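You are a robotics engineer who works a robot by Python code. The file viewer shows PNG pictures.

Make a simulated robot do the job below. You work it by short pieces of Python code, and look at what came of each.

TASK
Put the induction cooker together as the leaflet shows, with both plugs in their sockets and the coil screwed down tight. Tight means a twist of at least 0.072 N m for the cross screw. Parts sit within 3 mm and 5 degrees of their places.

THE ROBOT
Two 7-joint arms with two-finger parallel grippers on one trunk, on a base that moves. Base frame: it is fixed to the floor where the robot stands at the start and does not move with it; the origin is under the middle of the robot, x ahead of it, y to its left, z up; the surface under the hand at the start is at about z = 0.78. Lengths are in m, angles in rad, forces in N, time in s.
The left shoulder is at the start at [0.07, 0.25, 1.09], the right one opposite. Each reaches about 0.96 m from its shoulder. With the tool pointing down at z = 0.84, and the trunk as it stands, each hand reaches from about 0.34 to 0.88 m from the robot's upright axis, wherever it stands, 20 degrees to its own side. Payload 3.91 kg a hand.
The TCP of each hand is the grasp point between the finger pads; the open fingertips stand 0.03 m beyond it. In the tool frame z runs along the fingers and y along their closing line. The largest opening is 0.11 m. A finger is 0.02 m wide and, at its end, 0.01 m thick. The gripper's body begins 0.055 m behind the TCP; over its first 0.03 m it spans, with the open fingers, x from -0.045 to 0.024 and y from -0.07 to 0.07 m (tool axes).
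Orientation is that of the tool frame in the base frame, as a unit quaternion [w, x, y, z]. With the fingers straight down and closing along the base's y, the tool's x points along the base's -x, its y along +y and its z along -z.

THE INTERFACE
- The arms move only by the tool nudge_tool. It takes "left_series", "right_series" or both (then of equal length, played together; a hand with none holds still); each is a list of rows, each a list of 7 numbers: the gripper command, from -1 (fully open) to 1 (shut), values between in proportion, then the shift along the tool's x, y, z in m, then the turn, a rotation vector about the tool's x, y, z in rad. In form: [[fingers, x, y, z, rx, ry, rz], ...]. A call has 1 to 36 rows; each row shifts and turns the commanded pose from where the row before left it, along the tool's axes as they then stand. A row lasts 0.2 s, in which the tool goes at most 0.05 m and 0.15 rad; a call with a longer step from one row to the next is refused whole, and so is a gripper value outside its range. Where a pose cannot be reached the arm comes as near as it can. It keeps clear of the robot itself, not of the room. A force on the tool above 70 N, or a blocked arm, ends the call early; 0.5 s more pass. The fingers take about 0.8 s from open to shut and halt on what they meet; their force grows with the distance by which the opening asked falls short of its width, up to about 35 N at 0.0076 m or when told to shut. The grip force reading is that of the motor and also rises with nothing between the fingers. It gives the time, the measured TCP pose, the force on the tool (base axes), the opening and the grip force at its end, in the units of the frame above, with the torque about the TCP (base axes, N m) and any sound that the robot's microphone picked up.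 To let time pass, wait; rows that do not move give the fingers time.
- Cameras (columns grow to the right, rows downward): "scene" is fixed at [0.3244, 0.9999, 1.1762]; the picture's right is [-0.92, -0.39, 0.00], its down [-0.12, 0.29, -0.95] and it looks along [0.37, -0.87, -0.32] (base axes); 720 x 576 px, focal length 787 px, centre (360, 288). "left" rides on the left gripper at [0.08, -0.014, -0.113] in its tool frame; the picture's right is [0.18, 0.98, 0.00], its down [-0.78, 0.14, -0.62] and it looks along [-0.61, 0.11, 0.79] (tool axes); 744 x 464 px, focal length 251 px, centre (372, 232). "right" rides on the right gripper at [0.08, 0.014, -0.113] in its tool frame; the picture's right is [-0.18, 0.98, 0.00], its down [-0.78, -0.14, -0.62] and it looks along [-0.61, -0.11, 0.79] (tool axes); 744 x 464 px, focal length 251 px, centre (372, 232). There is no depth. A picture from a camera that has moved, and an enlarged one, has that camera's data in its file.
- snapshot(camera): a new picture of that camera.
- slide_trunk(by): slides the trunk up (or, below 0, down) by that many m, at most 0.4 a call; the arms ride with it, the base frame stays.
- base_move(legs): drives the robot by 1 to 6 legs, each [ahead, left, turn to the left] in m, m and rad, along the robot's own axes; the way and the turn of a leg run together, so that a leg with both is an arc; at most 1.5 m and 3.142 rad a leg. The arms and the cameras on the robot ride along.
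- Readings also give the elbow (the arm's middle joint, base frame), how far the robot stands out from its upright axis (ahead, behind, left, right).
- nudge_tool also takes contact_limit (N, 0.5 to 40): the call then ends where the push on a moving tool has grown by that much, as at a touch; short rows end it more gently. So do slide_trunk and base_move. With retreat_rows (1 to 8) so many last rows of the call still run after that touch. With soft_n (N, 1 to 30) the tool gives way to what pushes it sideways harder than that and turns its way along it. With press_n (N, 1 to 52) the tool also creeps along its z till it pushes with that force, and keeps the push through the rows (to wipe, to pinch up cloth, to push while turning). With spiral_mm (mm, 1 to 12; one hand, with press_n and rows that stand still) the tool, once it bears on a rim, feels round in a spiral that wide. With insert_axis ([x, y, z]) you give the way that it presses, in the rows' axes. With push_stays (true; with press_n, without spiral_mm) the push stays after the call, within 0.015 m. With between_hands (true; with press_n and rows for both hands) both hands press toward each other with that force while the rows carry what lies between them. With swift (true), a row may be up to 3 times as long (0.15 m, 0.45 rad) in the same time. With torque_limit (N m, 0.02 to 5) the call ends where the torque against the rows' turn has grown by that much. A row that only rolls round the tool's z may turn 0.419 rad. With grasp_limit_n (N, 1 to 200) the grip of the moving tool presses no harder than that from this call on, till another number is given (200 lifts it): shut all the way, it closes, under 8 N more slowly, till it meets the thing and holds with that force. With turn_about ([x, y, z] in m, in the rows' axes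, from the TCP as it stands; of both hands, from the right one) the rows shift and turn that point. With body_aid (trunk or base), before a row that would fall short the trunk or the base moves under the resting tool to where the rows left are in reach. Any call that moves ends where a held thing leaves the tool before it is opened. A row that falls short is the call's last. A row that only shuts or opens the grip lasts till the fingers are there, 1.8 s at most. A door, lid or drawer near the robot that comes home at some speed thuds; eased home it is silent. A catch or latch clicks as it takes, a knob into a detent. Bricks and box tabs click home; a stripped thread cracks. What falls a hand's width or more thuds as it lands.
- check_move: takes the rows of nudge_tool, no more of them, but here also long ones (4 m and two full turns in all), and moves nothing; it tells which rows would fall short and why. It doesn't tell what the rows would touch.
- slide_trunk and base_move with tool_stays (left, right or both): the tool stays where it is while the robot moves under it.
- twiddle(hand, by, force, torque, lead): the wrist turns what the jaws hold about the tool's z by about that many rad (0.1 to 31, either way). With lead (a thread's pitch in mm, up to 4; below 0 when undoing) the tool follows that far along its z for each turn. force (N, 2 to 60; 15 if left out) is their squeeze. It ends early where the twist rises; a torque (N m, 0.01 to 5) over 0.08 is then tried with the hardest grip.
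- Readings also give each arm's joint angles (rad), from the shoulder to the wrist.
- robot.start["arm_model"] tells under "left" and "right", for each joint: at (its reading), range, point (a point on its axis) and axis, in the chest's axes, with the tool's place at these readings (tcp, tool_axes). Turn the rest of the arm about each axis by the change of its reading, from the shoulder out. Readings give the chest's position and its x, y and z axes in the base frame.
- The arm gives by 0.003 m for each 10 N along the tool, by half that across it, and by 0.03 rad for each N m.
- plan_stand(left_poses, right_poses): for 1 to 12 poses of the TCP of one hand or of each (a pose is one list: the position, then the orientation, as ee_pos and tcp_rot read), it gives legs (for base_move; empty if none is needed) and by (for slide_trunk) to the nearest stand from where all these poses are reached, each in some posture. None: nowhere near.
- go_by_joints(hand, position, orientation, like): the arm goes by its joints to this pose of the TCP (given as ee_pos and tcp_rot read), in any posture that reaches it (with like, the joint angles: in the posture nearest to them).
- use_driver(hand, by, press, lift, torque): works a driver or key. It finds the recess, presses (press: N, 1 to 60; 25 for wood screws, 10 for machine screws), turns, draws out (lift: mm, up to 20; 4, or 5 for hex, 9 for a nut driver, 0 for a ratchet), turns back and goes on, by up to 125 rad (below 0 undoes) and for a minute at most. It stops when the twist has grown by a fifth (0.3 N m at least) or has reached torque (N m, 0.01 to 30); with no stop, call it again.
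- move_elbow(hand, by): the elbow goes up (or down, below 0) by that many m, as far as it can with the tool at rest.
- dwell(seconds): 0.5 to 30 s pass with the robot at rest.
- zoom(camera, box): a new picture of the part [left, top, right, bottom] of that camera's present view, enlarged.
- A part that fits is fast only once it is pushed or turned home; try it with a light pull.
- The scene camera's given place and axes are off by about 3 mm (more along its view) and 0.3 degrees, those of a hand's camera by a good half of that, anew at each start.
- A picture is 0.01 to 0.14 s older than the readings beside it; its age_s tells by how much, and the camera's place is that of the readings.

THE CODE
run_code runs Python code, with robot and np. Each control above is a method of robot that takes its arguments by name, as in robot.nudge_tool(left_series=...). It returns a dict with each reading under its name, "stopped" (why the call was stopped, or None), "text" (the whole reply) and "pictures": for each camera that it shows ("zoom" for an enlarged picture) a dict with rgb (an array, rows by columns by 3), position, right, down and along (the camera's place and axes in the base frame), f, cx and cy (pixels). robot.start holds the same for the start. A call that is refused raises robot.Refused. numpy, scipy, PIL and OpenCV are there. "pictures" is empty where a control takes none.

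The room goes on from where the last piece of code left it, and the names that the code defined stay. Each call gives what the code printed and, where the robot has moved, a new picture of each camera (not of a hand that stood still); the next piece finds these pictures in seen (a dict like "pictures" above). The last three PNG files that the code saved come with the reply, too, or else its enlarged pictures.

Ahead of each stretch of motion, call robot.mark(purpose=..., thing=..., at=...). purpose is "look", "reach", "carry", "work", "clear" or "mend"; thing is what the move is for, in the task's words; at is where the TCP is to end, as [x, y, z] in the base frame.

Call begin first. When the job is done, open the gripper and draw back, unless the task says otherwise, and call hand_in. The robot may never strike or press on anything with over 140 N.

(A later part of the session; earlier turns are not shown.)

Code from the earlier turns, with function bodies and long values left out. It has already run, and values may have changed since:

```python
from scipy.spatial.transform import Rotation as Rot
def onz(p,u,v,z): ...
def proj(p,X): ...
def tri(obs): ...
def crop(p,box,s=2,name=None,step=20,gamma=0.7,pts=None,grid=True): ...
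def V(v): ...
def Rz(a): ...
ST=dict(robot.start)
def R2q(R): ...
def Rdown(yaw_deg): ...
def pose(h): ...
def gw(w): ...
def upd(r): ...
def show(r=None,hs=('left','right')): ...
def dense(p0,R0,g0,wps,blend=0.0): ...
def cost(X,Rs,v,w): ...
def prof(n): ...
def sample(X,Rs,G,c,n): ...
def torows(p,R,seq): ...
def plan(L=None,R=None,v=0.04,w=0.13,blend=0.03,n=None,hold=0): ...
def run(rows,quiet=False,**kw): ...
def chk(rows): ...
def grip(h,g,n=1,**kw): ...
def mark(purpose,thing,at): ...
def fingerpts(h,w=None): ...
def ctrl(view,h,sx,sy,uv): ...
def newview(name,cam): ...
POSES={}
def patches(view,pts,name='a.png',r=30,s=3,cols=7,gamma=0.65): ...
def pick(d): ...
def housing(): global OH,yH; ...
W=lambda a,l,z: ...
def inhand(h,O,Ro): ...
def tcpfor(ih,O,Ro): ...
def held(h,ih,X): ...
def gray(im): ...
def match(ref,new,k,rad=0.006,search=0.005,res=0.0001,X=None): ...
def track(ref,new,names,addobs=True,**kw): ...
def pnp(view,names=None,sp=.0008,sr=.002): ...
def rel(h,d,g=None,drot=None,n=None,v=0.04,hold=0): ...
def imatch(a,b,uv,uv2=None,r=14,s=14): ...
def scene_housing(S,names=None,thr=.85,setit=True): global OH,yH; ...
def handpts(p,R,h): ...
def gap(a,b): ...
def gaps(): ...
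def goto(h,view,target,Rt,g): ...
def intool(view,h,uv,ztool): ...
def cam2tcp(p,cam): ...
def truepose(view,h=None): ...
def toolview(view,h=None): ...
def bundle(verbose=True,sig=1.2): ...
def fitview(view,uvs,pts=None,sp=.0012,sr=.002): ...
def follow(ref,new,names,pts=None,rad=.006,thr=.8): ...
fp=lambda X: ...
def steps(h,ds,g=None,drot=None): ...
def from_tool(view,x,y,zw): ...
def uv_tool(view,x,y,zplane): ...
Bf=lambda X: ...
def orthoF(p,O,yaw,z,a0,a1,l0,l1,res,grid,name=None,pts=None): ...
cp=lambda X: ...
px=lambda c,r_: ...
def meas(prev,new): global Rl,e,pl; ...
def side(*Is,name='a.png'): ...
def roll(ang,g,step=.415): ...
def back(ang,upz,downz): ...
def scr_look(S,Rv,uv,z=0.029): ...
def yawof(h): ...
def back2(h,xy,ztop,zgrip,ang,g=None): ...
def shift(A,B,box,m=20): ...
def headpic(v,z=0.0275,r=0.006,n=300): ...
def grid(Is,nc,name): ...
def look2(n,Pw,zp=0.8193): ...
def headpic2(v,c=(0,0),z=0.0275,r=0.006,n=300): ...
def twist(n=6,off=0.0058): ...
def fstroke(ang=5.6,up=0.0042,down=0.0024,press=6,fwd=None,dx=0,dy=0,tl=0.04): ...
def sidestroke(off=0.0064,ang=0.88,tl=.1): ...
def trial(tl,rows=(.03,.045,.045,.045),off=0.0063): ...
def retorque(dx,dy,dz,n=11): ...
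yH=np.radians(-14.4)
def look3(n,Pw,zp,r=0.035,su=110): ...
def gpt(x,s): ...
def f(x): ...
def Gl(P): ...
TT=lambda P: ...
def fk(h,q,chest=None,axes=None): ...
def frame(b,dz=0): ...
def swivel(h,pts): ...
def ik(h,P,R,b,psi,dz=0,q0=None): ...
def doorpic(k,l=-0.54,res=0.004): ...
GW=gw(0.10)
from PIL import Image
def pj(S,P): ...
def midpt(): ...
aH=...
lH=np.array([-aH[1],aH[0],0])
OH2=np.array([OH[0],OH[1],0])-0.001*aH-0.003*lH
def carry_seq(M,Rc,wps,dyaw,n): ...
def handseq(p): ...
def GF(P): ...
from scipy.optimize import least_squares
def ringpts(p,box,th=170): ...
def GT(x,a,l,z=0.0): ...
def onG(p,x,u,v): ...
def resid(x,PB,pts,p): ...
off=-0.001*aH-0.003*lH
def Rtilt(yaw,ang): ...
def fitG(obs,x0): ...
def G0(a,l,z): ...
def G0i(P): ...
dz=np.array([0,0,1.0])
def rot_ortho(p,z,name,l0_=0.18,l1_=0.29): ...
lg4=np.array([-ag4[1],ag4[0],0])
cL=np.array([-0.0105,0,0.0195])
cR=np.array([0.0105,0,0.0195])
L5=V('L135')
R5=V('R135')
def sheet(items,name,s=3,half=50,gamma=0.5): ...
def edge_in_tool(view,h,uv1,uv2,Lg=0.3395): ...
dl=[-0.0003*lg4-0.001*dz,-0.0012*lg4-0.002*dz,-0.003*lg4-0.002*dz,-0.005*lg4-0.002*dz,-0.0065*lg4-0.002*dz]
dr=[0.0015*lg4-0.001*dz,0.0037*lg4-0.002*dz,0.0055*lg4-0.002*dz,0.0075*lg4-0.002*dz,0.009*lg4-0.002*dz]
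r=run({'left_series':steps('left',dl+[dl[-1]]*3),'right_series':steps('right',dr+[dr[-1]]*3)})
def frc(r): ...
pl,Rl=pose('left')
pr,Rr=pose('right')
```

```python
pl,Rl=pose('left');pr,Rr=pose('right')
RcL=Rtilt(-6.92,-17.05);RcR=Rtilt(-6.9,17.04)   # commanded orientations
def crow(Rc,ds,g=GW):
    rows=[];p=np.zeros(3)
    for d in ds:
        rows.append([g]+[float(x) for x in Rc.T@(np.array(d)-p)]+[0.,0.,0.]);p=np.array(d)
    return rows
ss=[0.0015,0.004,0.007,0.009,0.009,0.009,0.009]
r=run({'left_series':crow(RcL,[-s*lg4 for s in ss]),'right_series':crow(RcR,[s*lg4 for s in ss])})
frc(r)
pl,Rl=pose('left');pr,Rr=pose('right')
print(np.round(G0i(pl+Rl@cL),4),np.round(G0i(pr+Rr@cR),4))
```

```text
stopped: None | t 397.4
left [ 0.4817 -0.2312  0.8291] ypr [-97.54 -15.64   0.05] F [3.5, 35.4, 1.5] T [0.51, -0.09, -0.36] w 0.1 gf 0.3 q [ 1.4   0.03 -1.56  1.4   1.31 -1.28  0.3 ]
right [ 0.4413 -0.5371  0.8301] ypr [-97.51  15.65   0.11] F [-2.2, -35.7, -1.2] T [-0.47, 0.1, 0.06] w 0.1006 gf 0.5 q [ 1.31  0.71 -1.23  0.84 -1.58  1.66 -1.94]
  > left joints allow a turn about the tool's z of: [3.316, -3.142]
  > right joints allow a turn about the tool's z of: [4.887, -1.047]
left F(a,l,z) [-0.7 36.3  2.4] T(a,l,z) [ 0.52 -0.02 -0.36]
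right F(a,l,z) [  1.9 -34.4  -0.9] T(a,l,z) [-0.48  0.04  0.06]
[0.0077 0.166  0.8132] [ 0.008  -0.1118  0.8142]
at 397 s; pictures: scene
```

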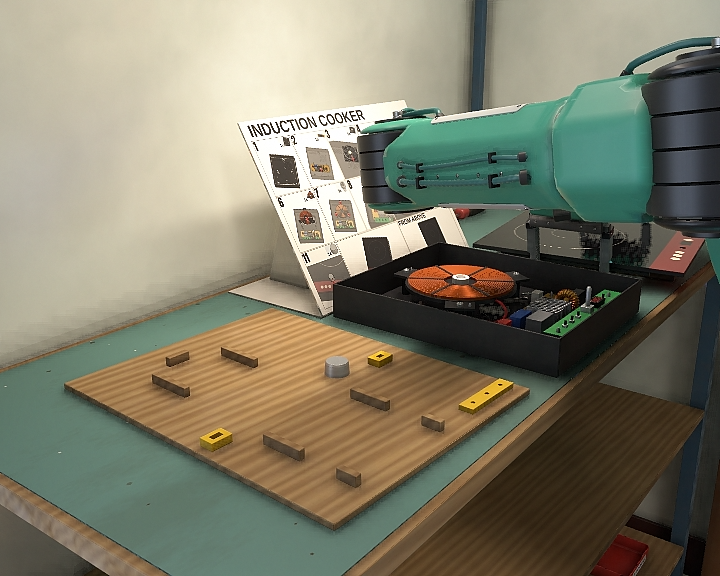

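```python
newview('L136','left');newview('R136','right')
pl,Rl=pose('left');pr,Rr=pose('right')
CM={'left':[pl-0.0125*lg4,RcL.copy()],'right':[pr+0.0125*lg4,RcR.copy()]}
def both(path,hold=0):
    "path: list of (shift of the middle, turn in deg about z, [extra parting per hand]) from the present commanded poses"
    mid=(CM['left'][0]+CM['right'][0])/2;rows={};new={}
    for h in('left','right'):
        p,R=CM[h];u=(p-mid);u=np.array([u[0],u[1],0]);u/=np.linalg.norm(u);seq=[]
        for it in path:
            d,t=it[0],it[1];part=it[2] if len(it)>2 else 0
            Q=Rz(np.radians(t));seq.append((mid+np.array(d)+Q@(p-mid+u*part),Q@R,GW))
        seq+=[seq[-1]]*hold
        rows[h+'_series']=torows(p,R,seq);new[h]=[seq[-1][0],seq[-1][1]]
    return rows,new
def smooth(n,k=3):
    w=np.minimum(np.minimum(np.arange(1,n+1),np.arange(n,0,-1))/ (k+0.5),1.0);return np.cumsum(w)/w.sum()
Cnow=G0(0.008,0.0265,0);Dtot=np.array([OH2[0]-Cnow[0],OH2[1]-Cnow[1],0]);print(Dtot,np.linalg.norm(Dtot))
ud=Dtot/np.linalg.norm(Dtot)
X,Rs,G=dense(np.zeros(3),np.eye(3),0,[(0.050*dz,np.eye(3),0),(0.050*dz+0.03*ud,np.eye(3),0)],0.022)
cc=np.r_[0,np.cumsum(np.linalg.norm(np.diff(X,axis=0),axis=1))]
path=[(np.array([np.interp(s*cc[-1],cc,np.array(X)[:,i]) for i in range(3)]),0) for s in smooth(16)]
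rows,new=both(path,hold=3)
ck=chk(rows);assert 'every row is in reach' in ck['text']
mark('carry','glass top',pl+path[-1][0])
r=run(rows);CM.update(new);done=path[-1][0].copy();frc(r)
newview('L137','left');newview('R137','right')
sheet([(V('L136'),260,700),(V('L137'),260,700),(V('L136'),2400,1010),(V('L137'),2400,1010)],'a.png',s=3.3)
sheet([(V('R136'),410,950),(V('R137'),410,950),(V('R136'),2890,550),(V('R137'),2890,550)],'b.png',s=3.3)
```

```text
[0.1009 0.3418 0.    ] 0.3563892396497591
check: 19 rows; every row is in reach
stopped: None | t 401.3
left [ 0.4898 -0.2035  0.876 ] ypr [-97.87 -15.31   0.08] F [3.1, 34.2, -5.4] T [0.59, -0.05, -0.54] w 0.1 gf 0.1 q [ 1.45  0.1  -1.52  1.52  1.36 -1.35  0.32]
right [ 0.4475 -0.5091  0.8783] ypr [-97.85  15.64   0.07] F [-2.5, -34.0, -3.9] T [-0.51, 0.02, -0.12] w 0.1006 gf 0.1 q [ 1.35  0.75 -1.21  1.   -1.56  1.72 -1.81]
  > left joints allow a turn about the tool's z of: [3.316, -3.142]
  > right joints allow a turn about the tool's z of: [4.712, -1.047]
left F(a,l,z) [-1.9 34.5 -4.8] T(a,l,z) [ 0.59  0.03 -0.54]
right F(a,l,z) [  1.7 -34.6  -3.7] T(a,l,z) [-0.51 -0.05 -0.12]
at 401 s; pictures: scene, right, left, a.png, b.png
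```

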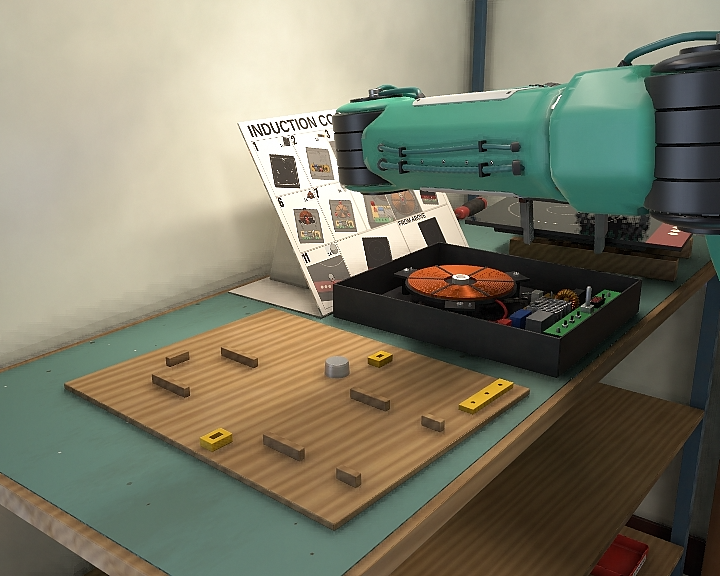

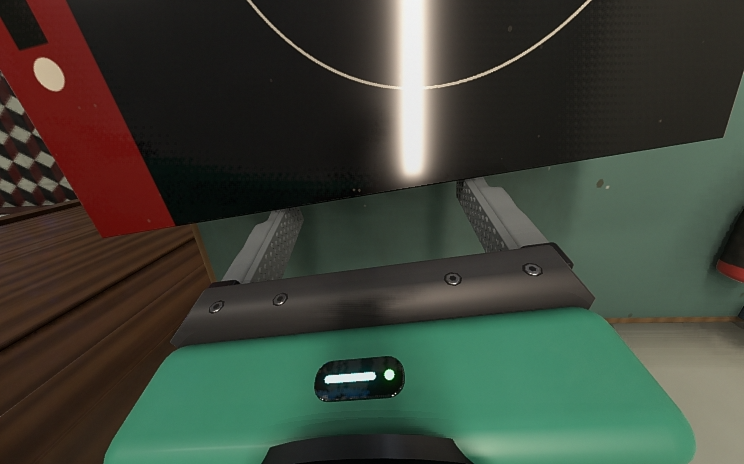

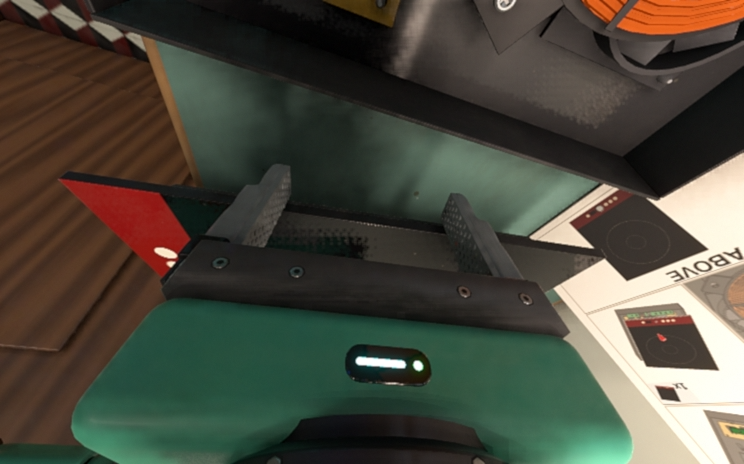

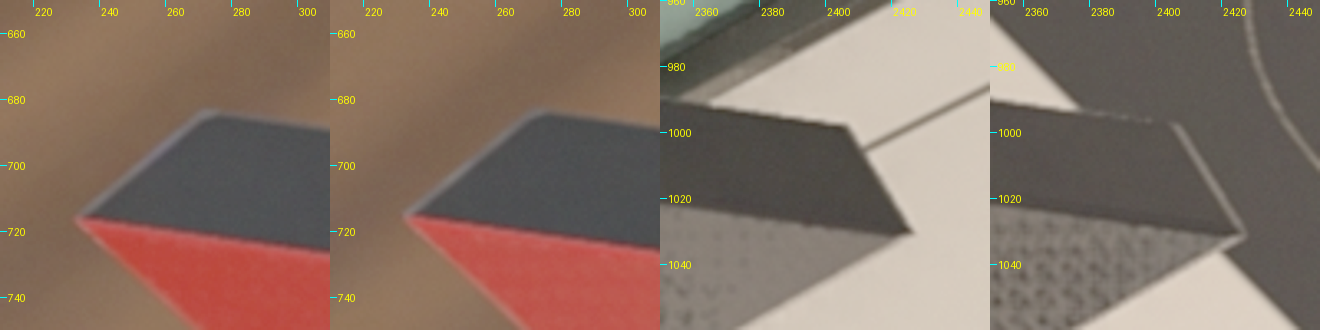

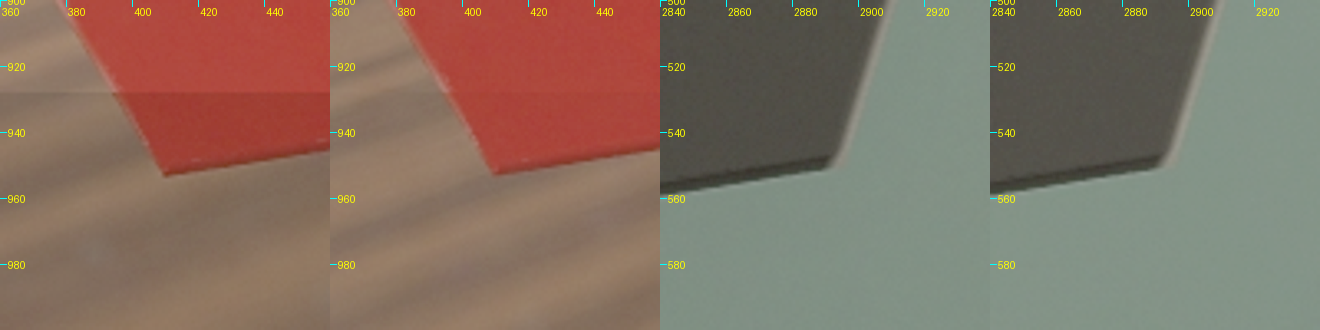

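```python
def gl_now():
    pl,Rl=pose('left');pr,Rr=pose('right')
    A=pl+Rl@np.array([-0.0105,0.0008,0.0178]);B=pr+Rr@np.array([0.0105,0.0008,0.0186]);d=A-B
    return (A+B)/2,np.degrees(np.arctan2(-d[0],d[1])),np.degrees(np.arcsin(d[2]/np.linalg.norm(d))),np.linalg.norm(d)
Cc,yw,rl,wd=gl_now();print(Cc,yw,rl,wd)
rem=np.array([OH2[0]-Cc[0],OH2[1]-Cc[1],0]);print(rem)
path=[(rem*0.5*s+0.002*dz*min(1,4*s),(-14.4-yw)*0.5*s) for s in smooth(30)]
rows,new=both(path,hold=2)
ck=chk(rows);assert 'every row is in reach' in ck['text']
mark('carry','glass top',pose('left')[0]+path[-1][0])
r=run(rows);CM.update(new);frc(r);print(gl_now())
newview('L138','left');newview('R138','right')
sheet([(V('L137'),260,700),(V('L138'),260,700),(V('L137'),2400,1010),(V('L138'),2400,1010)],'a.png',s=3.3)
sheet([(V('R137'),410,950),(V('R138'),410,950),(V('R137'),2890,550),(V('R138'),2890,550)],'b.png',s=3.3)
```

```text
[ 0.4695 -0.3563  0.8624] -7.883438476592409 -0.33229075424803683 0.27856363670751577
[0.093  0.3133 0.    ]
check: 32 rows; every row is in reach
stopped: None | t 408.1
left [ 0.5468 -0.0489  0.8791] ypr [-100.65  -15.26    0.03] F [5.2, 35.1, -4.9] T [0.6, -0.2, -0.48] w 0.1 gf 0.2 q [ 1.45  0.52 -1.51  1.92  1.4  -1.35  0.26]
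right [ 0.4879 -0.3517  0.8827] ypr [-100.72   15.6     0.09] F [-4.7, -35.5, -2.9] T [-0.49, 0.17, 0.08] w 0.1006 gf 0.7 q [ 1.3   0.74 -1.2   1.43 -1.54  1.65 -1.33]
  > left joints allow a turn about the tool's z of: [3.142, -2.793]
  > right joints allow a turn about the tool's z of: [4.363, -1.571]
left F(a,l,z) [-1.4 35.6 -4.9] T(a,l,z) [ 0.63 -0.09 -0.48]
right F(a,l,z) [  1.6 -35.5  -3.5] T(a,l,z) [-0.51  0.08  0.08]
(array([ 0.5182, -0.2003,  0.8662]), np.float64(-11.03891854211779), np.float64(-0.600513056175727), np.float64(0.2785635578015702))
at 408 s; pictures: scene, right, left, a.png, b.png
```

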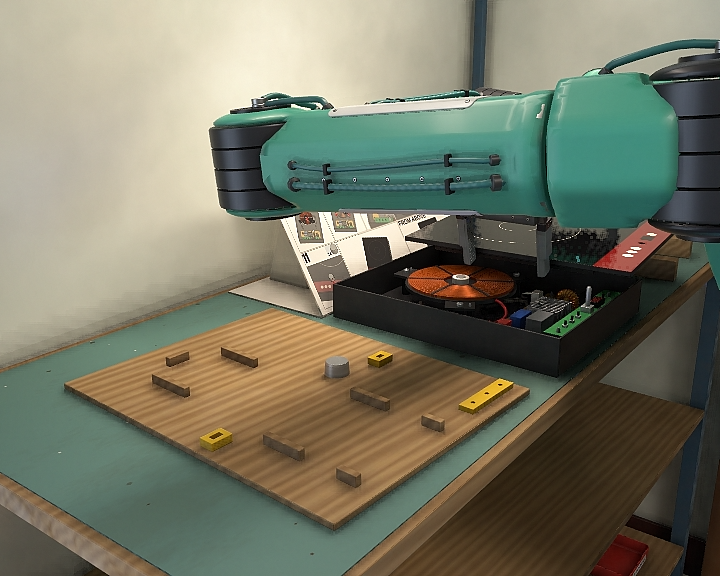

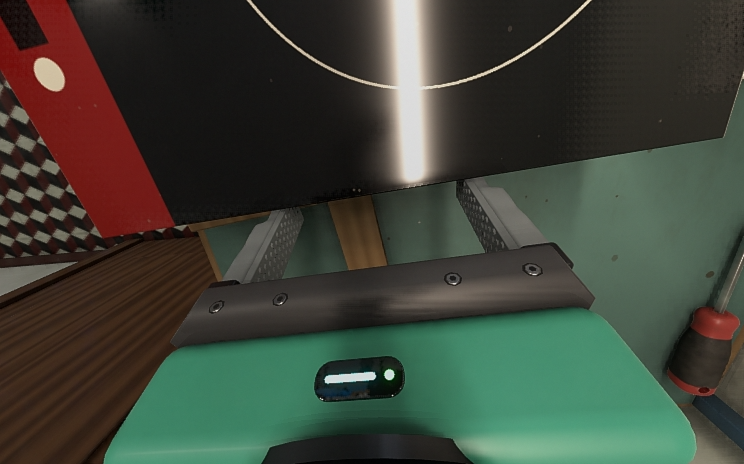

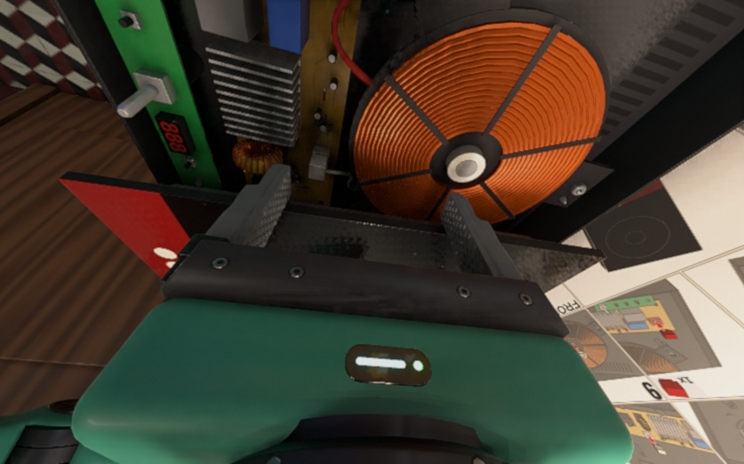

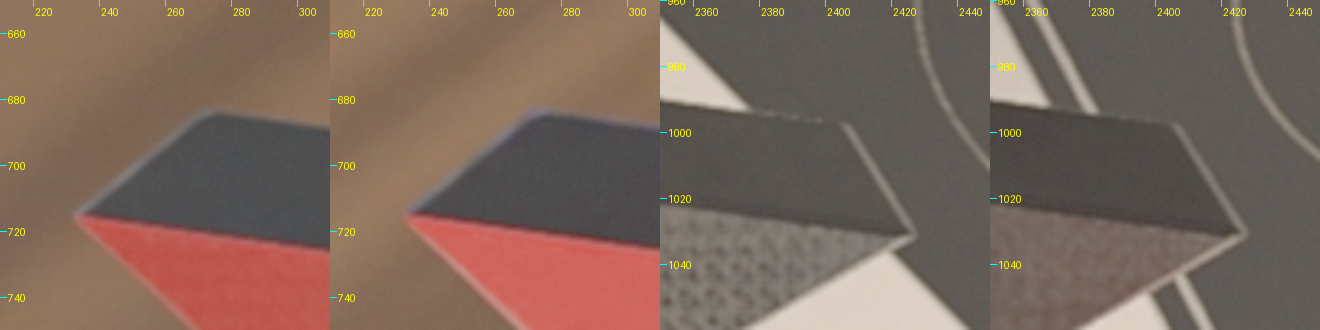

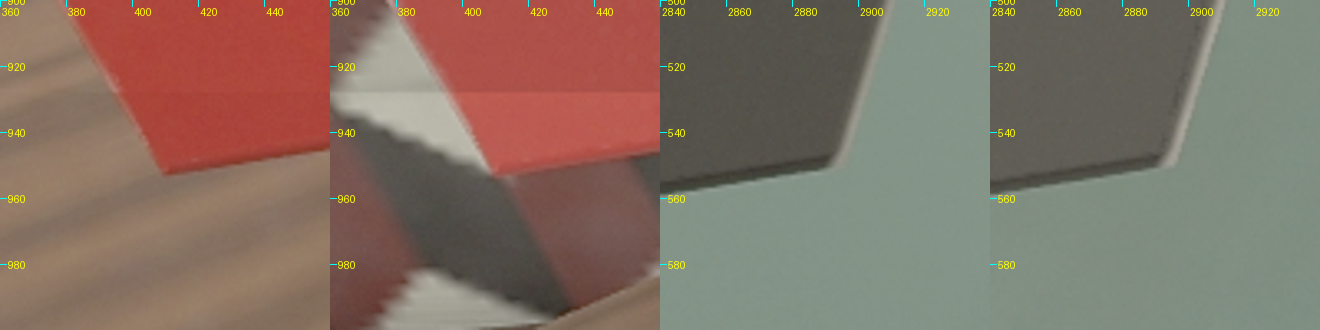

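```python
Cc,yw,rl,wd=gl_now()
rem=np.array([OH2[0]-Cc[0],OH2[1]-Cc[1],0]);print(rem)
path=[(rem*s-0.007*dz*np.clip((s-0.7)/0.3,0,1)**1.5,(-14.4-yw)*s) for s in smooth(30)]
rows,new=both(path,hold=2)
ck=chk(rows);assert 'every row is in reach' in ck['text']
mark('carry','glass top',pose('left')[0]+path[-1][0])
r=run(rows);CM.update(new);frc(r);print(gl_now(),ST['left_elbow'])
newview('S139','scene');newview('L139','left');newview('R139','right')
S=V('S139')
crop(S,(1280,800,2680,1560),0.95,'a.png',step=80,gamma=0.55)
crop(V('L139'),(0,200,2976,1300),0.45,'b.png',step=200,gamma=0.5)
crop(V('R139'),(0,0,2976,1300),0.45,'c.png',step=200,gamma=0.5)
```

```text
[0.0443 0.1573 0.    ]
check: 32 rows; every row is in reach
stopped: None | t 414.7
left [0.5992 0.1092 0.8723] ypr [-103.7   -15.23    0.03] F [9.2, 33.2, -4.1] T [0.58, -0.03, -0.13] w 0.1 gf 0.0 q [ 1.4   0.96 -1.5   2.17  1.45 -1.3   0.  ]
right [ 0.5263 -0.1921  0.8735] ypr [-103.84   15.56    0.08] F [-8.9, -33.2, -3.5] T [-0.47, 0.05, 0.3] w 0.1006 gf 0.0 q [ 1.26  0.58 -1.24  1.65 -1.61  1.57 -0.92]
  > left joints allow a turn about the tool's z of: [2.967, -2.967]
  > right joints allow a turn about the tool's z of: [3.84, -2.094]
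left F(a,l,z) [ 0.8 34.7 -4.7] T(a,l,z) [ 0.57  0.11 -0.13]
right F(a,l,z) [ -0.6 -34.2  -3.7] T(a,l,z) [-0.47 -0.06  0.3 ]
(array([ 0.5636, -0.0415,  0.8581]), np.float64(-13.580046969418605), np.float64(-0.10575881203188016), np.float64(0.28008402691891476)) [0.6743, 0.5242, 1.0617]
at 415 s; pictures: scene, right, left, a.png, b.png, c.png
```

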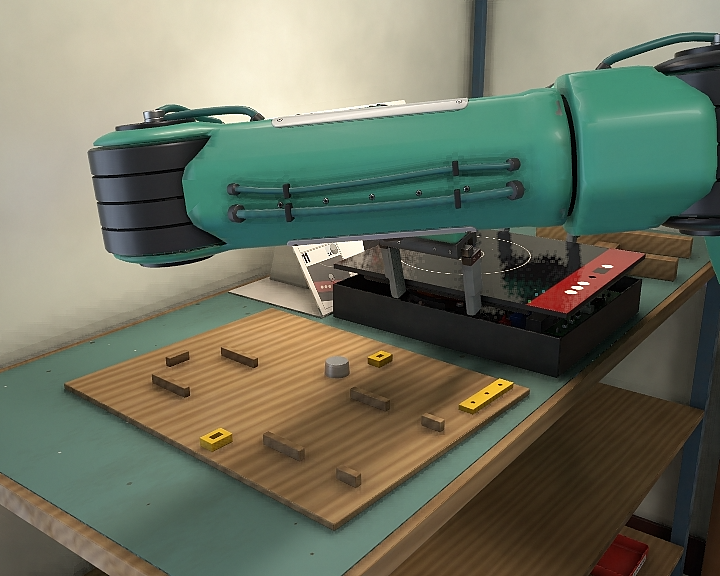

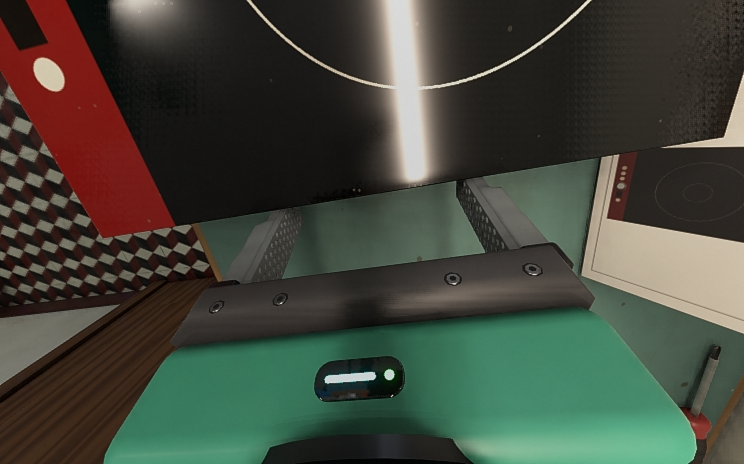

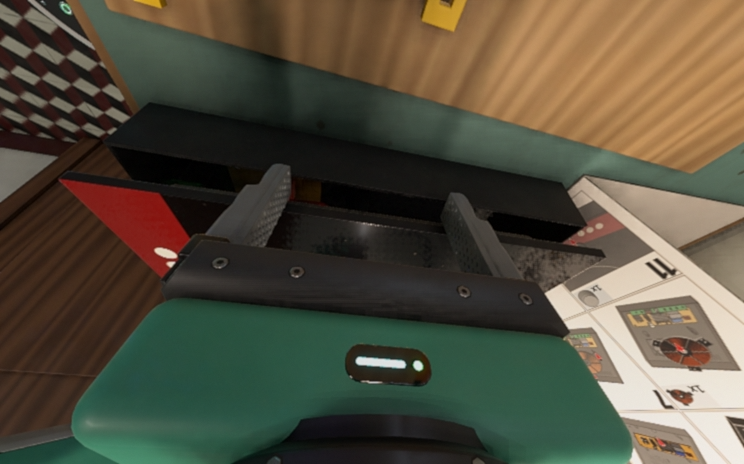

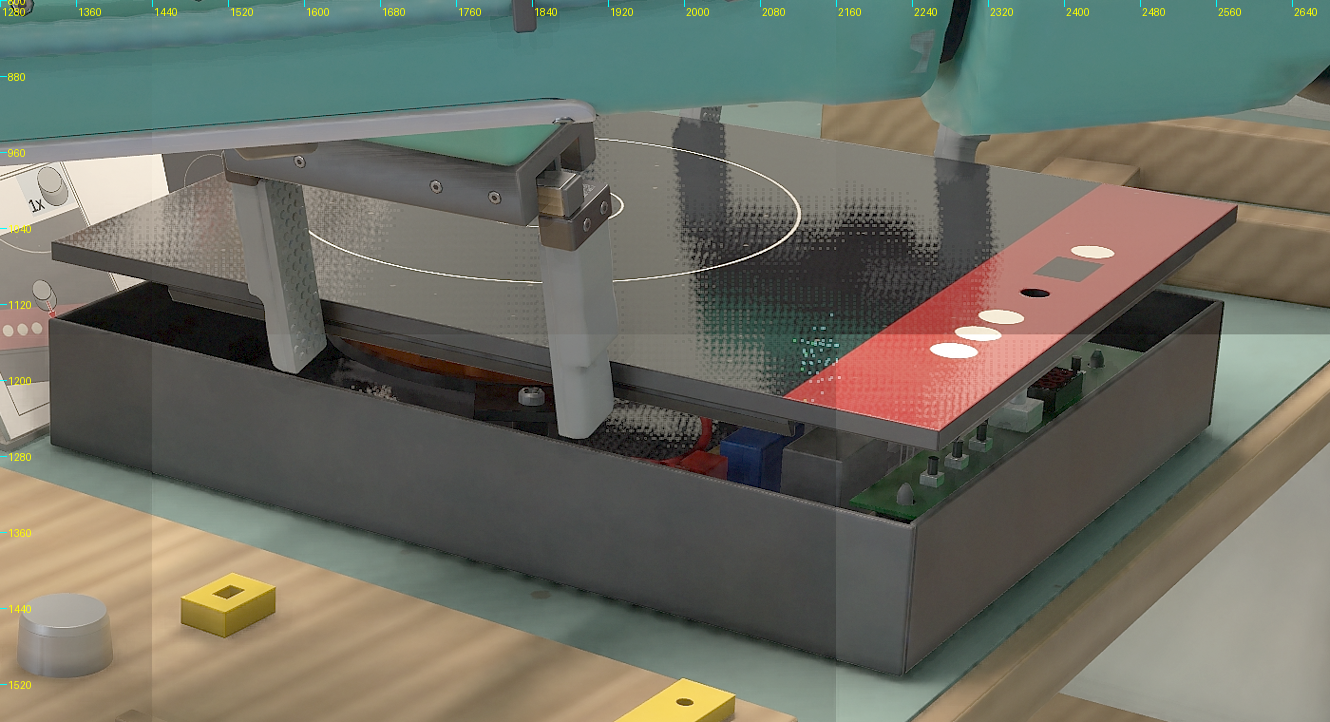

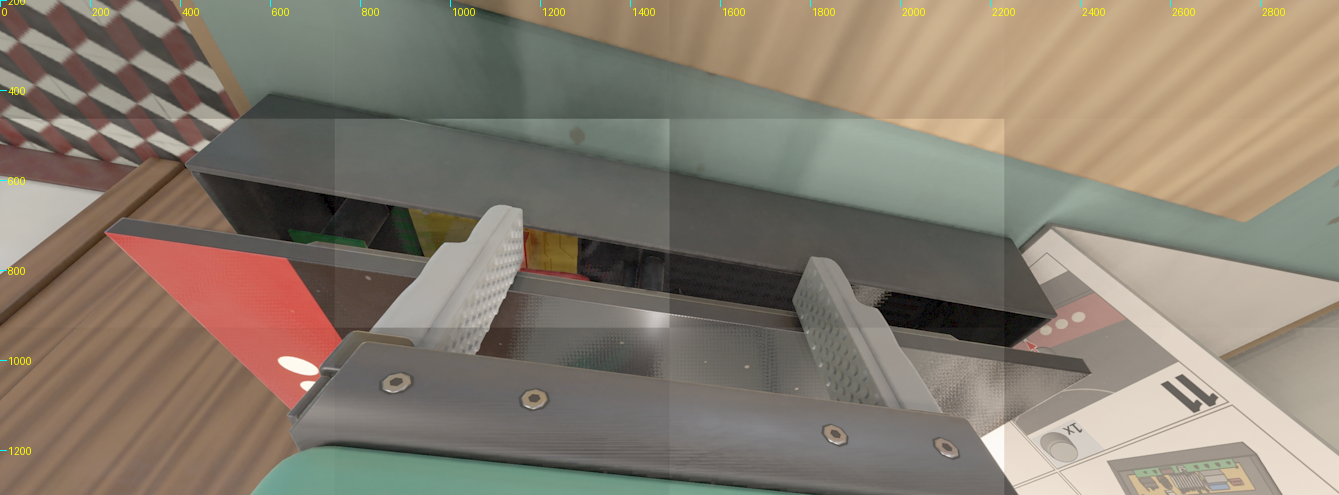

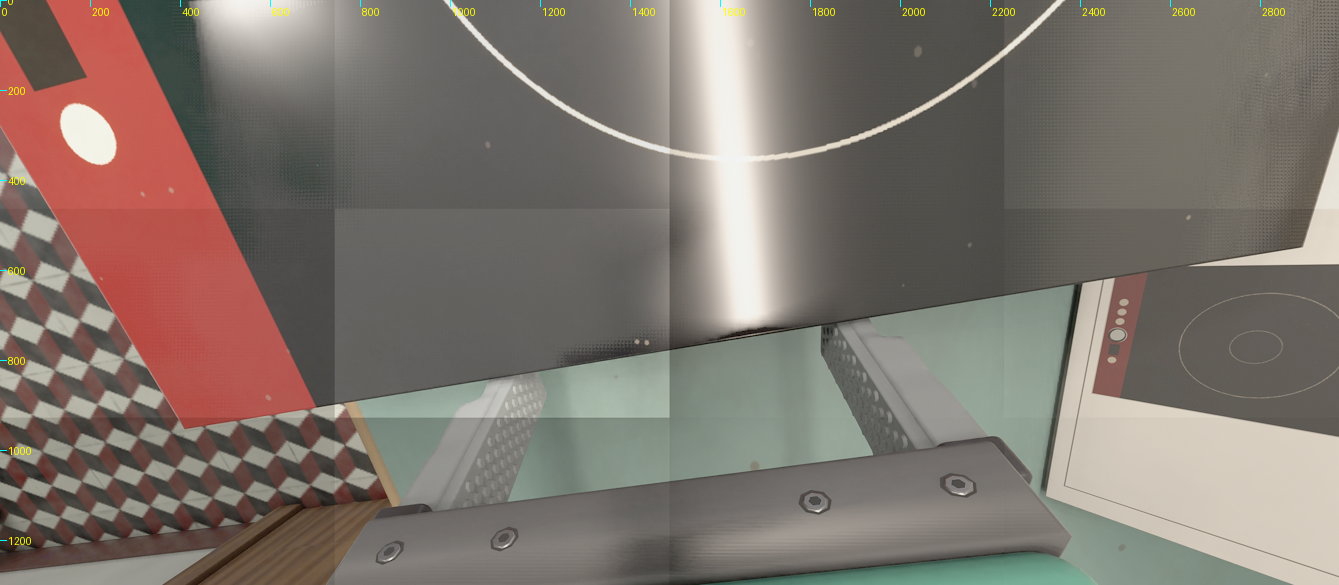

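```python
L9=V('L139')
sheet([(S,1345,1062),(S,1345,1136),(S,2268,1260),(S,2242,1350)],'a.png',s=5.5,half=30)
sheet([(S,2575,1025),(S,2560,1118),(S,2370,1108),(S,2235,1505)],'b.png',s=5.5,half=30)
sheet([(L9,255,700),(L9,430,565),(L9,2410,1015),(L9,2335,900)],'c.png',s=4.1,half=40,gamma=0.45)
```

```text
at 415 s; pictures: a.png, b.png, c.png
```

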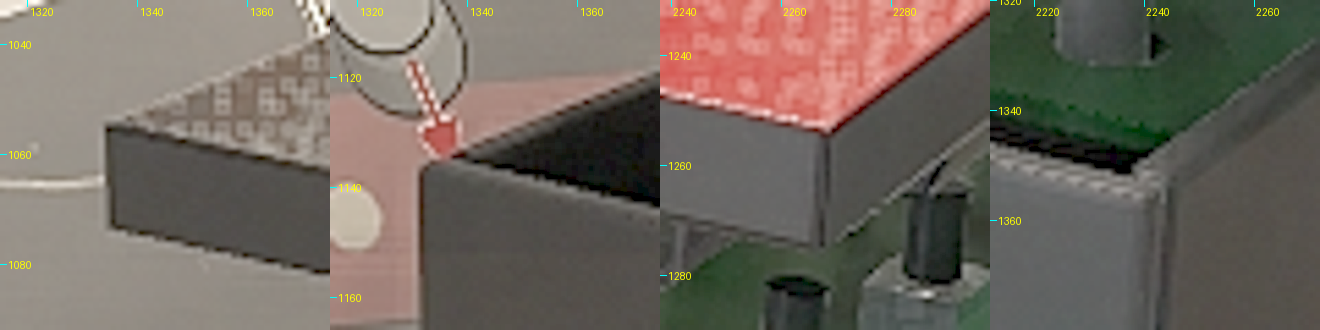

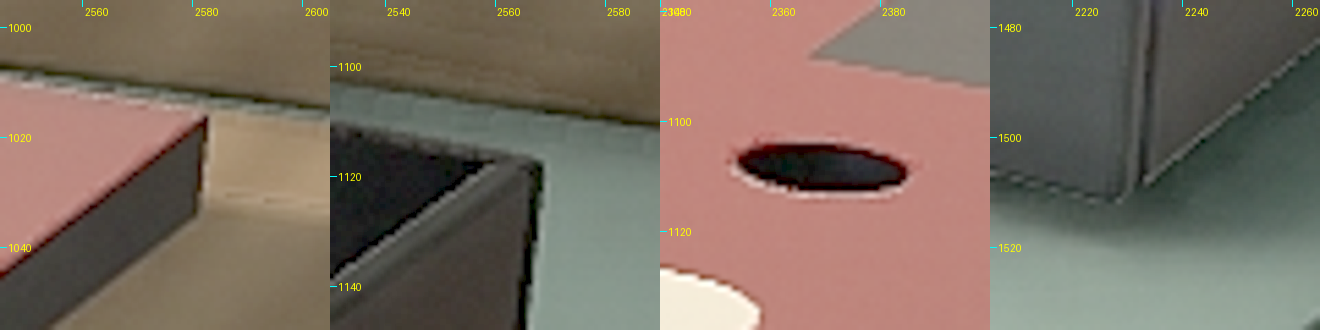

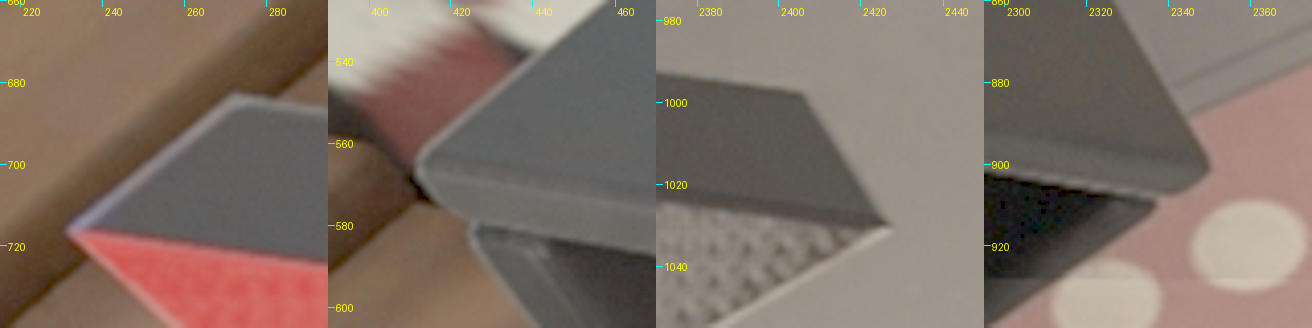

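```python
def shiftcam(p,d):
    q=dict(p);q['position']=np.array(p['position'])+d;return q
def H2(P):
    d=np.array(P)-OH2;return np.array([d@aH,d@lH,P[2]])
So=shiftcam(S,off)
res={}
for nm,s_,l_ in(('gFLt',(2268.5,1253.5),(231,716.5)),('gFLb',(2267.3,1275),(272,682)),('hFL',(2243,1354.5),(409.7,566.5)),('gBLt',(1334.2,1054.5),(2428,1031)),('gBLb',(1334.7,1073.5),(2406,997.5)),('hBL',(1331.3,1136.3),(2351.5,901))):
    X_,e=tri([(So,*s_),(L9,*l_)]);res[nm]=H2(X_);print(nm,np.round(res[nm],4),np.round(e,4))
print('dFL',np.round(res['gFLb']-res['hFL'],4),'dBL',np.round(res['gBLb']-res['hBL'],4))
print('scene only, on planes')
for nm,uv,z in(('hFL',(2243,1354.5),.8318),('hBL',(1331.3,1136.3),.8318),('hFR',(2568.8,1117),.8318)):print(nm,np.round(H2(onz(So,*uv,z)),4))
for z in(.857,.858,.859):
    print(z,[np.round(H2(onz(So,*uv,z))[:2],4) for uv in((2267.3,1275),(1334.7,1073.5),(2581.3,1034))],np.round(H2(onz(So,2369.5,1108.7,z+0.0066))[:2],4))
print('left only')
for nm,args in dict(g=('L139','left',(272,682),(2406,997.5)),gt=('L139','left',(231,716.5),(2428,1031)),h=('L139','left',(409.7,566.5),(2351.5,901))).items():
    A,B,a_,b_=edge_in_tool(*args);print(nm,np.round(H2(A),4),np.round(H2(B),4))
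S8=shiftcam(V('S128'),off);print('shaft top',np.round(H2(onz(S8,2355.5,1147,0.851)),4))
```

```text
gFLt [-0.1726  0.1377  0.8628] [0.0005 0.0005]
gFLb [-0.1726  0.1376  0.8559] [0.0009 0.0009]
hFL [-0.1685  0.1407  0.8314] [0.001 0.001]
gBLt [0.1635 0.146  0.8648] [0.0004 0.0004]
gBLb [0.1638 0.1455 0.8577] [0.0004 0.0004]
hBL [0.168  0.1432 0.8336] [0.0006 0.0006]
dFL [-0.0041 -0.0032  0.0245] dBL [-0.0041  0.0023  0.0241]
scene only, on planes
hFL [-0.1684  0.1393  0.8318]
hBL [0.1702 0.1399 0.8318]
hFR [-0.1697 -0.1373  0.8318]
0.857 [array([-0.1732,  0.138 ]), array([0.1644, 0.1444]), array([-0.1649, -0.1567])] [-0.1448 -0.0081]
0.858 [array([-0.1742,  0.1405]), array([0.1624, 0.1469]), array([-0.1659, -0.1532])] [-0.1459 -0.0051]
0.859 [array([-0.1752,  0.1431]), array([0.1603, 0.1495]), array([-0.167 , -0.1498])] [-0.147  -0.0021]
left only
g [-0.1714  0.1387  0.8558] [0.168  0.143  0.8558]
gt [-0.1715  0.1387  0.863 ] [0.1679 0.1433 0.863 ]
h [-0.1673  0.1419  0.8314] [0.1722 0.1409 0.8314]
shaft top [-0.1426 -0.0046  0.851 ]
at 415 s; pictures: none, as the robot has not moved
```

```python
A_,B_=0.1695,0.139
def fit2(obs,x0):
    def f(x):
        out=[]
        for p,m,uv,w in obs: out+=list((np.array(proj(p,GT(x,*m)))-uv)*w)
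        return np.array(out)
    s=least_squares(f,x0,x_scale=[.001,.001,.001,.01,.01,.01]);return s.x,s.fun
xh0=np.array([OH2[0],OH2[1],0.8318,yH,0,0])
hob=[(So,(-A_,B_,0),(2243,1354.5),1),(So,(A_,B_,0),(1331.3,1136.3),1),(So,(-A_,-B_,0),(2568.8,1117),1),(L9,(-A_,B_,0),(409.7,566.5),.4),(L9,(A_,B_,0),(2351.5,901),.4)]
gob=[(So,(-A_,B_,0),(2267.3,1275),1),(So,(A_,B_,0),(1334.7,1073.5),1),(So,(-A_,-B_,0),(2581.3,1034),1),(L9,(-A_,B_,0),(272,682),.4),(L9,(A_,B_,0),(2406,997.5),.4)]
def rel(hob,gob):
    xh,f1=fit2(hob,xh0);xgg,f2=fit2(gob,xh0+[0,0,0.02,0,0,0])
    Rh=Rot.from_euler('ZYX',xh[3:]).as_matrix();Rg2=Rot.from_euler('ZYX',xgg[3:]).as_matrix()
    print('housing',np.round(H2(xh[:3]),4),np.round(np.degrees(xh[3:]),2),np.round(f1,1));print('glass',np.round(H2(xgg[:3]),4),np.round(np.degrees(xgg[3:]),2),np.round(f2,1))
    print('rel',np.round(Rh.T@(xgg[:3]-xh[:3]),4),np.round(Rot.from_matrix(Rh.T@Rg2).as_euler('ZYX',degrees=True),2))
    for n,(a,l) in dict(FL=(-A_,B_),BL=(A_,B_),FR=(-A_,-B_),BR=(A_,-B_),hole=(-.1455,0)).items():print(n,np.round(Rh.T@(GT(xgg,a,l)-GT(xh,a,l)),4))
    return xh,xgg
xh,xgg=rel(hob,gob)
print('hole pix',proj(So,GT(xgg,-.1455,0,0.0066)),'shaft pix',proj(So,GT(xh,-.1455,0,0.0192)))
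crop(V('S128'),(2320,1120,2400,1200),8,'a.png',gamma=0.6,pts=[proj(So,GT(xh,-.1455,0,0.0192))])
```

```text
housing [0.0007 0.0016 0.8319] [-14.44  -0.09  -0.03] [-1.2  2.3 -1.3 -0.5 -2.2 -0.3 -2.4  2.2 -3.4  1.1]
glass [-0.0012  0.0012  0.8591] [-13.56  -0.08  -1.18] [-1.1  2.6 -0.6 -0.7 -3.2 -0.4 -2.3  2.  -3.5  1.1]
rel [-0.0019 -0.0004  0.0272] [ 0.88  0.01 -1.15]
FL [-0.004  -0.0031  0.0244]
BL [-0.0041  0.0021  0.0244]
FR [ 0.0003 -0.003   0.03  ]
BR [0.0002 0.0022 0.0299]
hole [-0.0019 -0.0027  0.0272]
hole pix [2367.1088 1109.8315] shaft pix [2354.4249 1153.5203]
at 415 s; pictures: a.png
```

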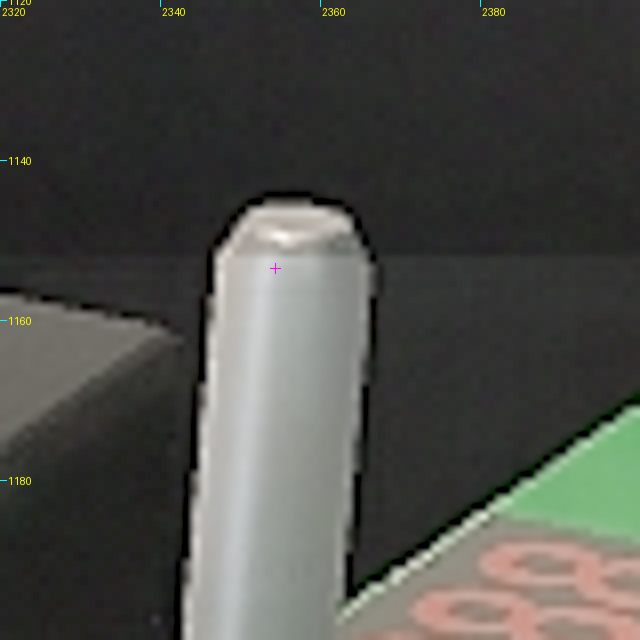

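```python
def both2(path,dzR,hold=2):
    "as both(), with an extra fall of the right hand that grows along the path"
    mid=(CM['left'][0]+CM['right'][0])/2;rows={};new={}
    for h in('left','right'):
        p,R=CM[h];u=(p-mid);u=np.array([u[0],u[1],0]);u/=np.linalg.norm(u);seq=[]
        for k,it in enumerate(path):
            d,t=it[0],it[1];part=it[2] if len(it)>2 else 0
            Q=Rz(np.radians(t));e=dz*dzR*(k+1)/len(path)*(h=='right')
            seq.append((mid+np.array(d)+Q@(p-mid+u*part)+e,Q@R,GW))
        seq+=[seq[-1]]*hold
        rows[h+'_series']=torows(p,R,seq);new[h]=[seq[-1][0],seq[-1][1]]
    return rows,new
path=[((0.0018*aH+0.0004*lH-0.0012*dz)*s,-0.88*s) for s in smooth(5,2)]
rows,new=both2(path,-0.0045)
mark('carry','glass top',pose('left')[0]+path[-1][0])
r=run(rows);CM.update(new);frc(r);print(gl_now())
newview('S140','scene');newview('L140','left')
S=V('S140');L9=V('L140');So=shiftcam(S,off)
sheet([(S,1335,1070),(S,2260,1275),(S,2575,1045),(S,2362,1125)],'a.png',s=5.5,half=30)
sheet([(L9,255,700),(L9,420,585),(L9,2410,1015),(L9,2345,895)],'b.png',s=4.1,half=40,gamma=0.45)
```

```text
stopped: None | t 416.2
left [0.6035 0.1068 0.8713] ypr [-104.47  -15.19   -0.29] F [9.5, 34.8, -3.4] T [0.61, -0.16, -0.12] w 0.1 gf 1.1 q [ 1.4   0.96 -1.5   2.15  1.46 -1.3  -0.02]
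right [ 0.5255 -0.1915  0.8673] ypr [-104.47   15.46   -0.24] F [-8.9, -35.0, -3.5] T [-0.53, 0.13, 0.28] w 0.1006 gf 0.2 q [ 1.26  0.58 -1.25  1.65 -1.61  1.57 -0.9 ]
  > left joints allow a turn about the tool's z of: [2.967, -2.967]
  > right joints allow a turn about the tool's z of: [3.84, -2.094]
left F(a,l,z) [ 0.1 35.1 -4.7] T(a,l,z) [ 0.63 -0.   -0.12]
right F(a,l,z) [ -0.8 -35.4  -4.5] T(a,l,z) [-0.55 -0.01  0.28]
(array([ 0.5652, -0.0424,  0.8545]), np.float64(-14.671838603803758), np.float64(0.9671281443651808), np.float64(0.2784936417143908))
at 416 s; pictures: scene, right, left, a.png, b.png
```

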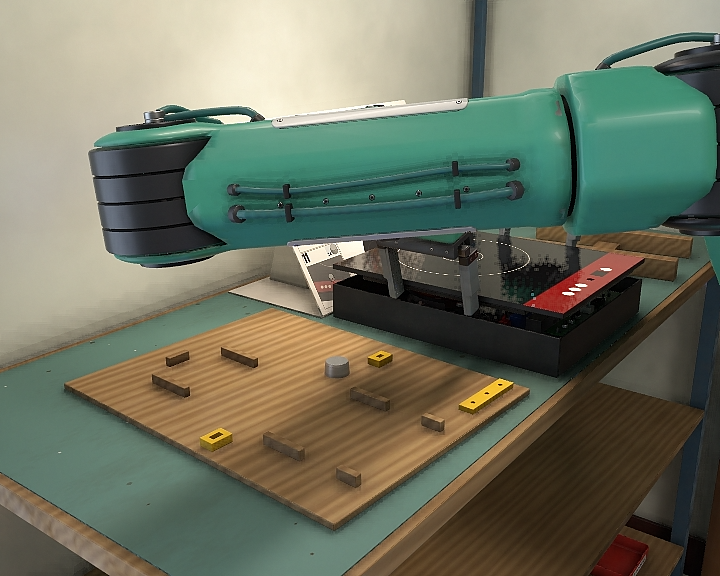

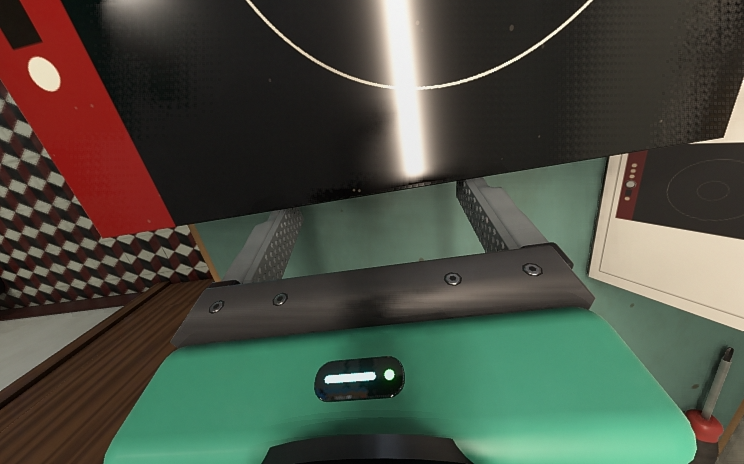

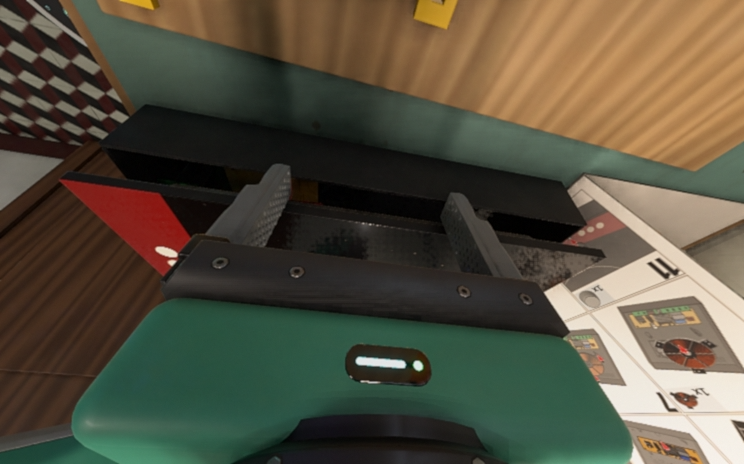

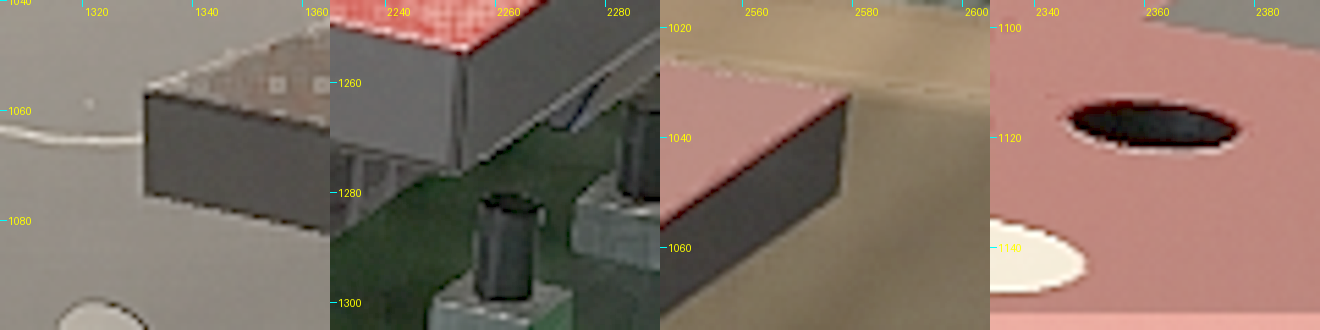

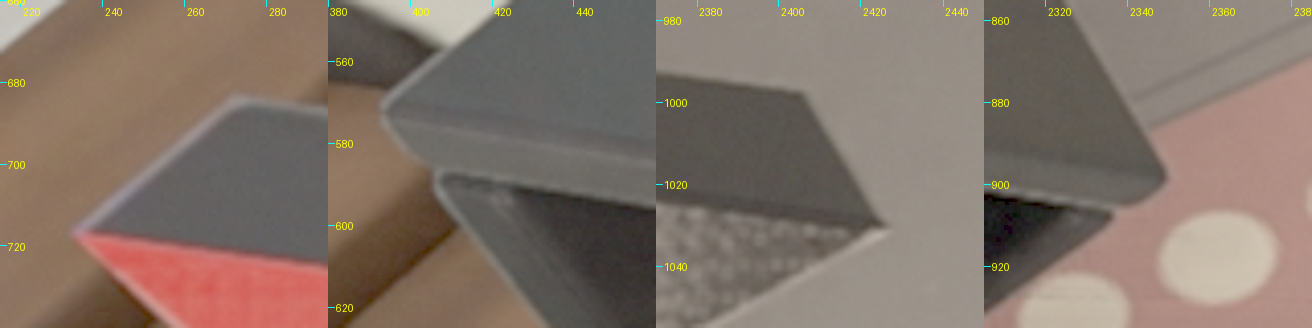

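```python
def relnow(sg,lg_,lh):
    hob=[(So,(-A_,B_,0),(2243,1354.5),1),(So,(A_,B_,0),(1331.3,1136.3),1),(So,(-A_,-B_,0),(2568.8,1117),1),(L9,(-A_,B_,0),lh[0],.4),(L9,(A_,B_,0),lh[1],.4)]
    gob=[(So,(-A_,B_,0),sg[0],1),(So,(A_,B_,0),sg[1],1),(So,(-A_,-B_,0),sg[2],1),(L9,(-A_,B_,0),lg_[0],.4),(L9,(A_,B_,0),lg_[1],.4)]
    return rel(hob,gob)
xh,xgg=relnow([(2253.5,1277),(1331.3,1075),(2577.8,1050.3)],[(272,682.5),(2406.3,997.5)],[(391.7,571.5),(2351,898.5)])
```

```text
housing [0.0003 0.0026 0.832 ] [-14.48  -0.05  -0.1 ] [-1.6  3.7 -2.1  0.8 -1.6 -0.2 -3.2  4.3 -2.7  2.8]
glass [0.0001 0.0018 0.8554] [-14.25   0.14  -0.22] [-1.1  3.3 -1.2  0.8 -2.7 -0.3 -2.5  2.9 -2.9  2.9]
rel [-0.0002 -0.0009  0.0234] [ 0.23  0.2  -0.12]
FL [-0.0007 -0.0016  0.0237]
BL [-0.0007 -0.0002  0.0225]
FR [ 0.0004 -0.0016  0.0243]
BR [ 0.0004 -0.0002  0.0231]
hole [-0.0002 -0.0015  0.0239]
at 416 s; pictures: none, as the robot has not moved
```

```python
path=[((0.0002*aH+0.0008*lH)*min(1,2.5*s)-0.009*dz*s,-0.2*min(1,2.5*s)) for s in smooth(6,2)]
rows,new=both2(path,-0.0004)
mark('carry','glass top',pose('left')[0]+path[-1][0])
r=run(rows);CM.update(new);frc(r);print(gl_now())
newview('S141','scene');newview('L141','left')
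S=V('S141');L9=V('L141');So=shiftcam(S,off)
sheet([(S,1335,1100),(S,2250,1305),(S,2570,1070),(S,2358,1145)],'a.png',s=5.5,half=30)
sheet([(L9,255,700),(L9,355,635),(L9,2410,1015),(L9,2375,935)],'b.png',s=4.1,half=40,gamma=0.45)
crop(S,(1280,900,2680,1560),0.95,'c.png',step=80,gamma=0.55)
```

```text
stopped: None | t 418.0
left [0.6058 0.1077 0.8606] ypr [-104.73  -15.1    -0.18] F [8.7, 32.6, -4.4] T [0.6, -0.23, -0.17] w 0.1 gf 0.2 q [ 1.38  0.96 -1.51  2.14  1.44 -1.29 -0.04]
right [ 0.5259 -0.191   0.8596] ypr [-104.91   15.33    0.04] F [-8.7, -34.5, -3.9] T [-0.5, 0.22, 0.28] w 0.1006 gf 0.4 q [ 1.24  0.58 -1.25  1.65 -1.63  1.55 -0.9 ]
  > left joints allow a turn about the tool's z of: [2.967, -2.967]
  > right joints allow a turn about the tool's z of: [3.84, -2.094]
left F(a,l,z) [ 0.  34.7 -4.6] T(a,l,z) [ 0.64 -0.07 -0.17]
right F(a,l,z) [ -0.2 -35.2  -3.8] T(a,l,z) [-0.54  0.08  0.28]
(array([ 0.5667, -0.0417,  0.8453]), np.float64(-14.977482359495477), np.float64(0.35072902685913143), np.float64(0.27938978331862907))
at 418 s; pictures: scene, right, left, a.png, b.png, c.png
```

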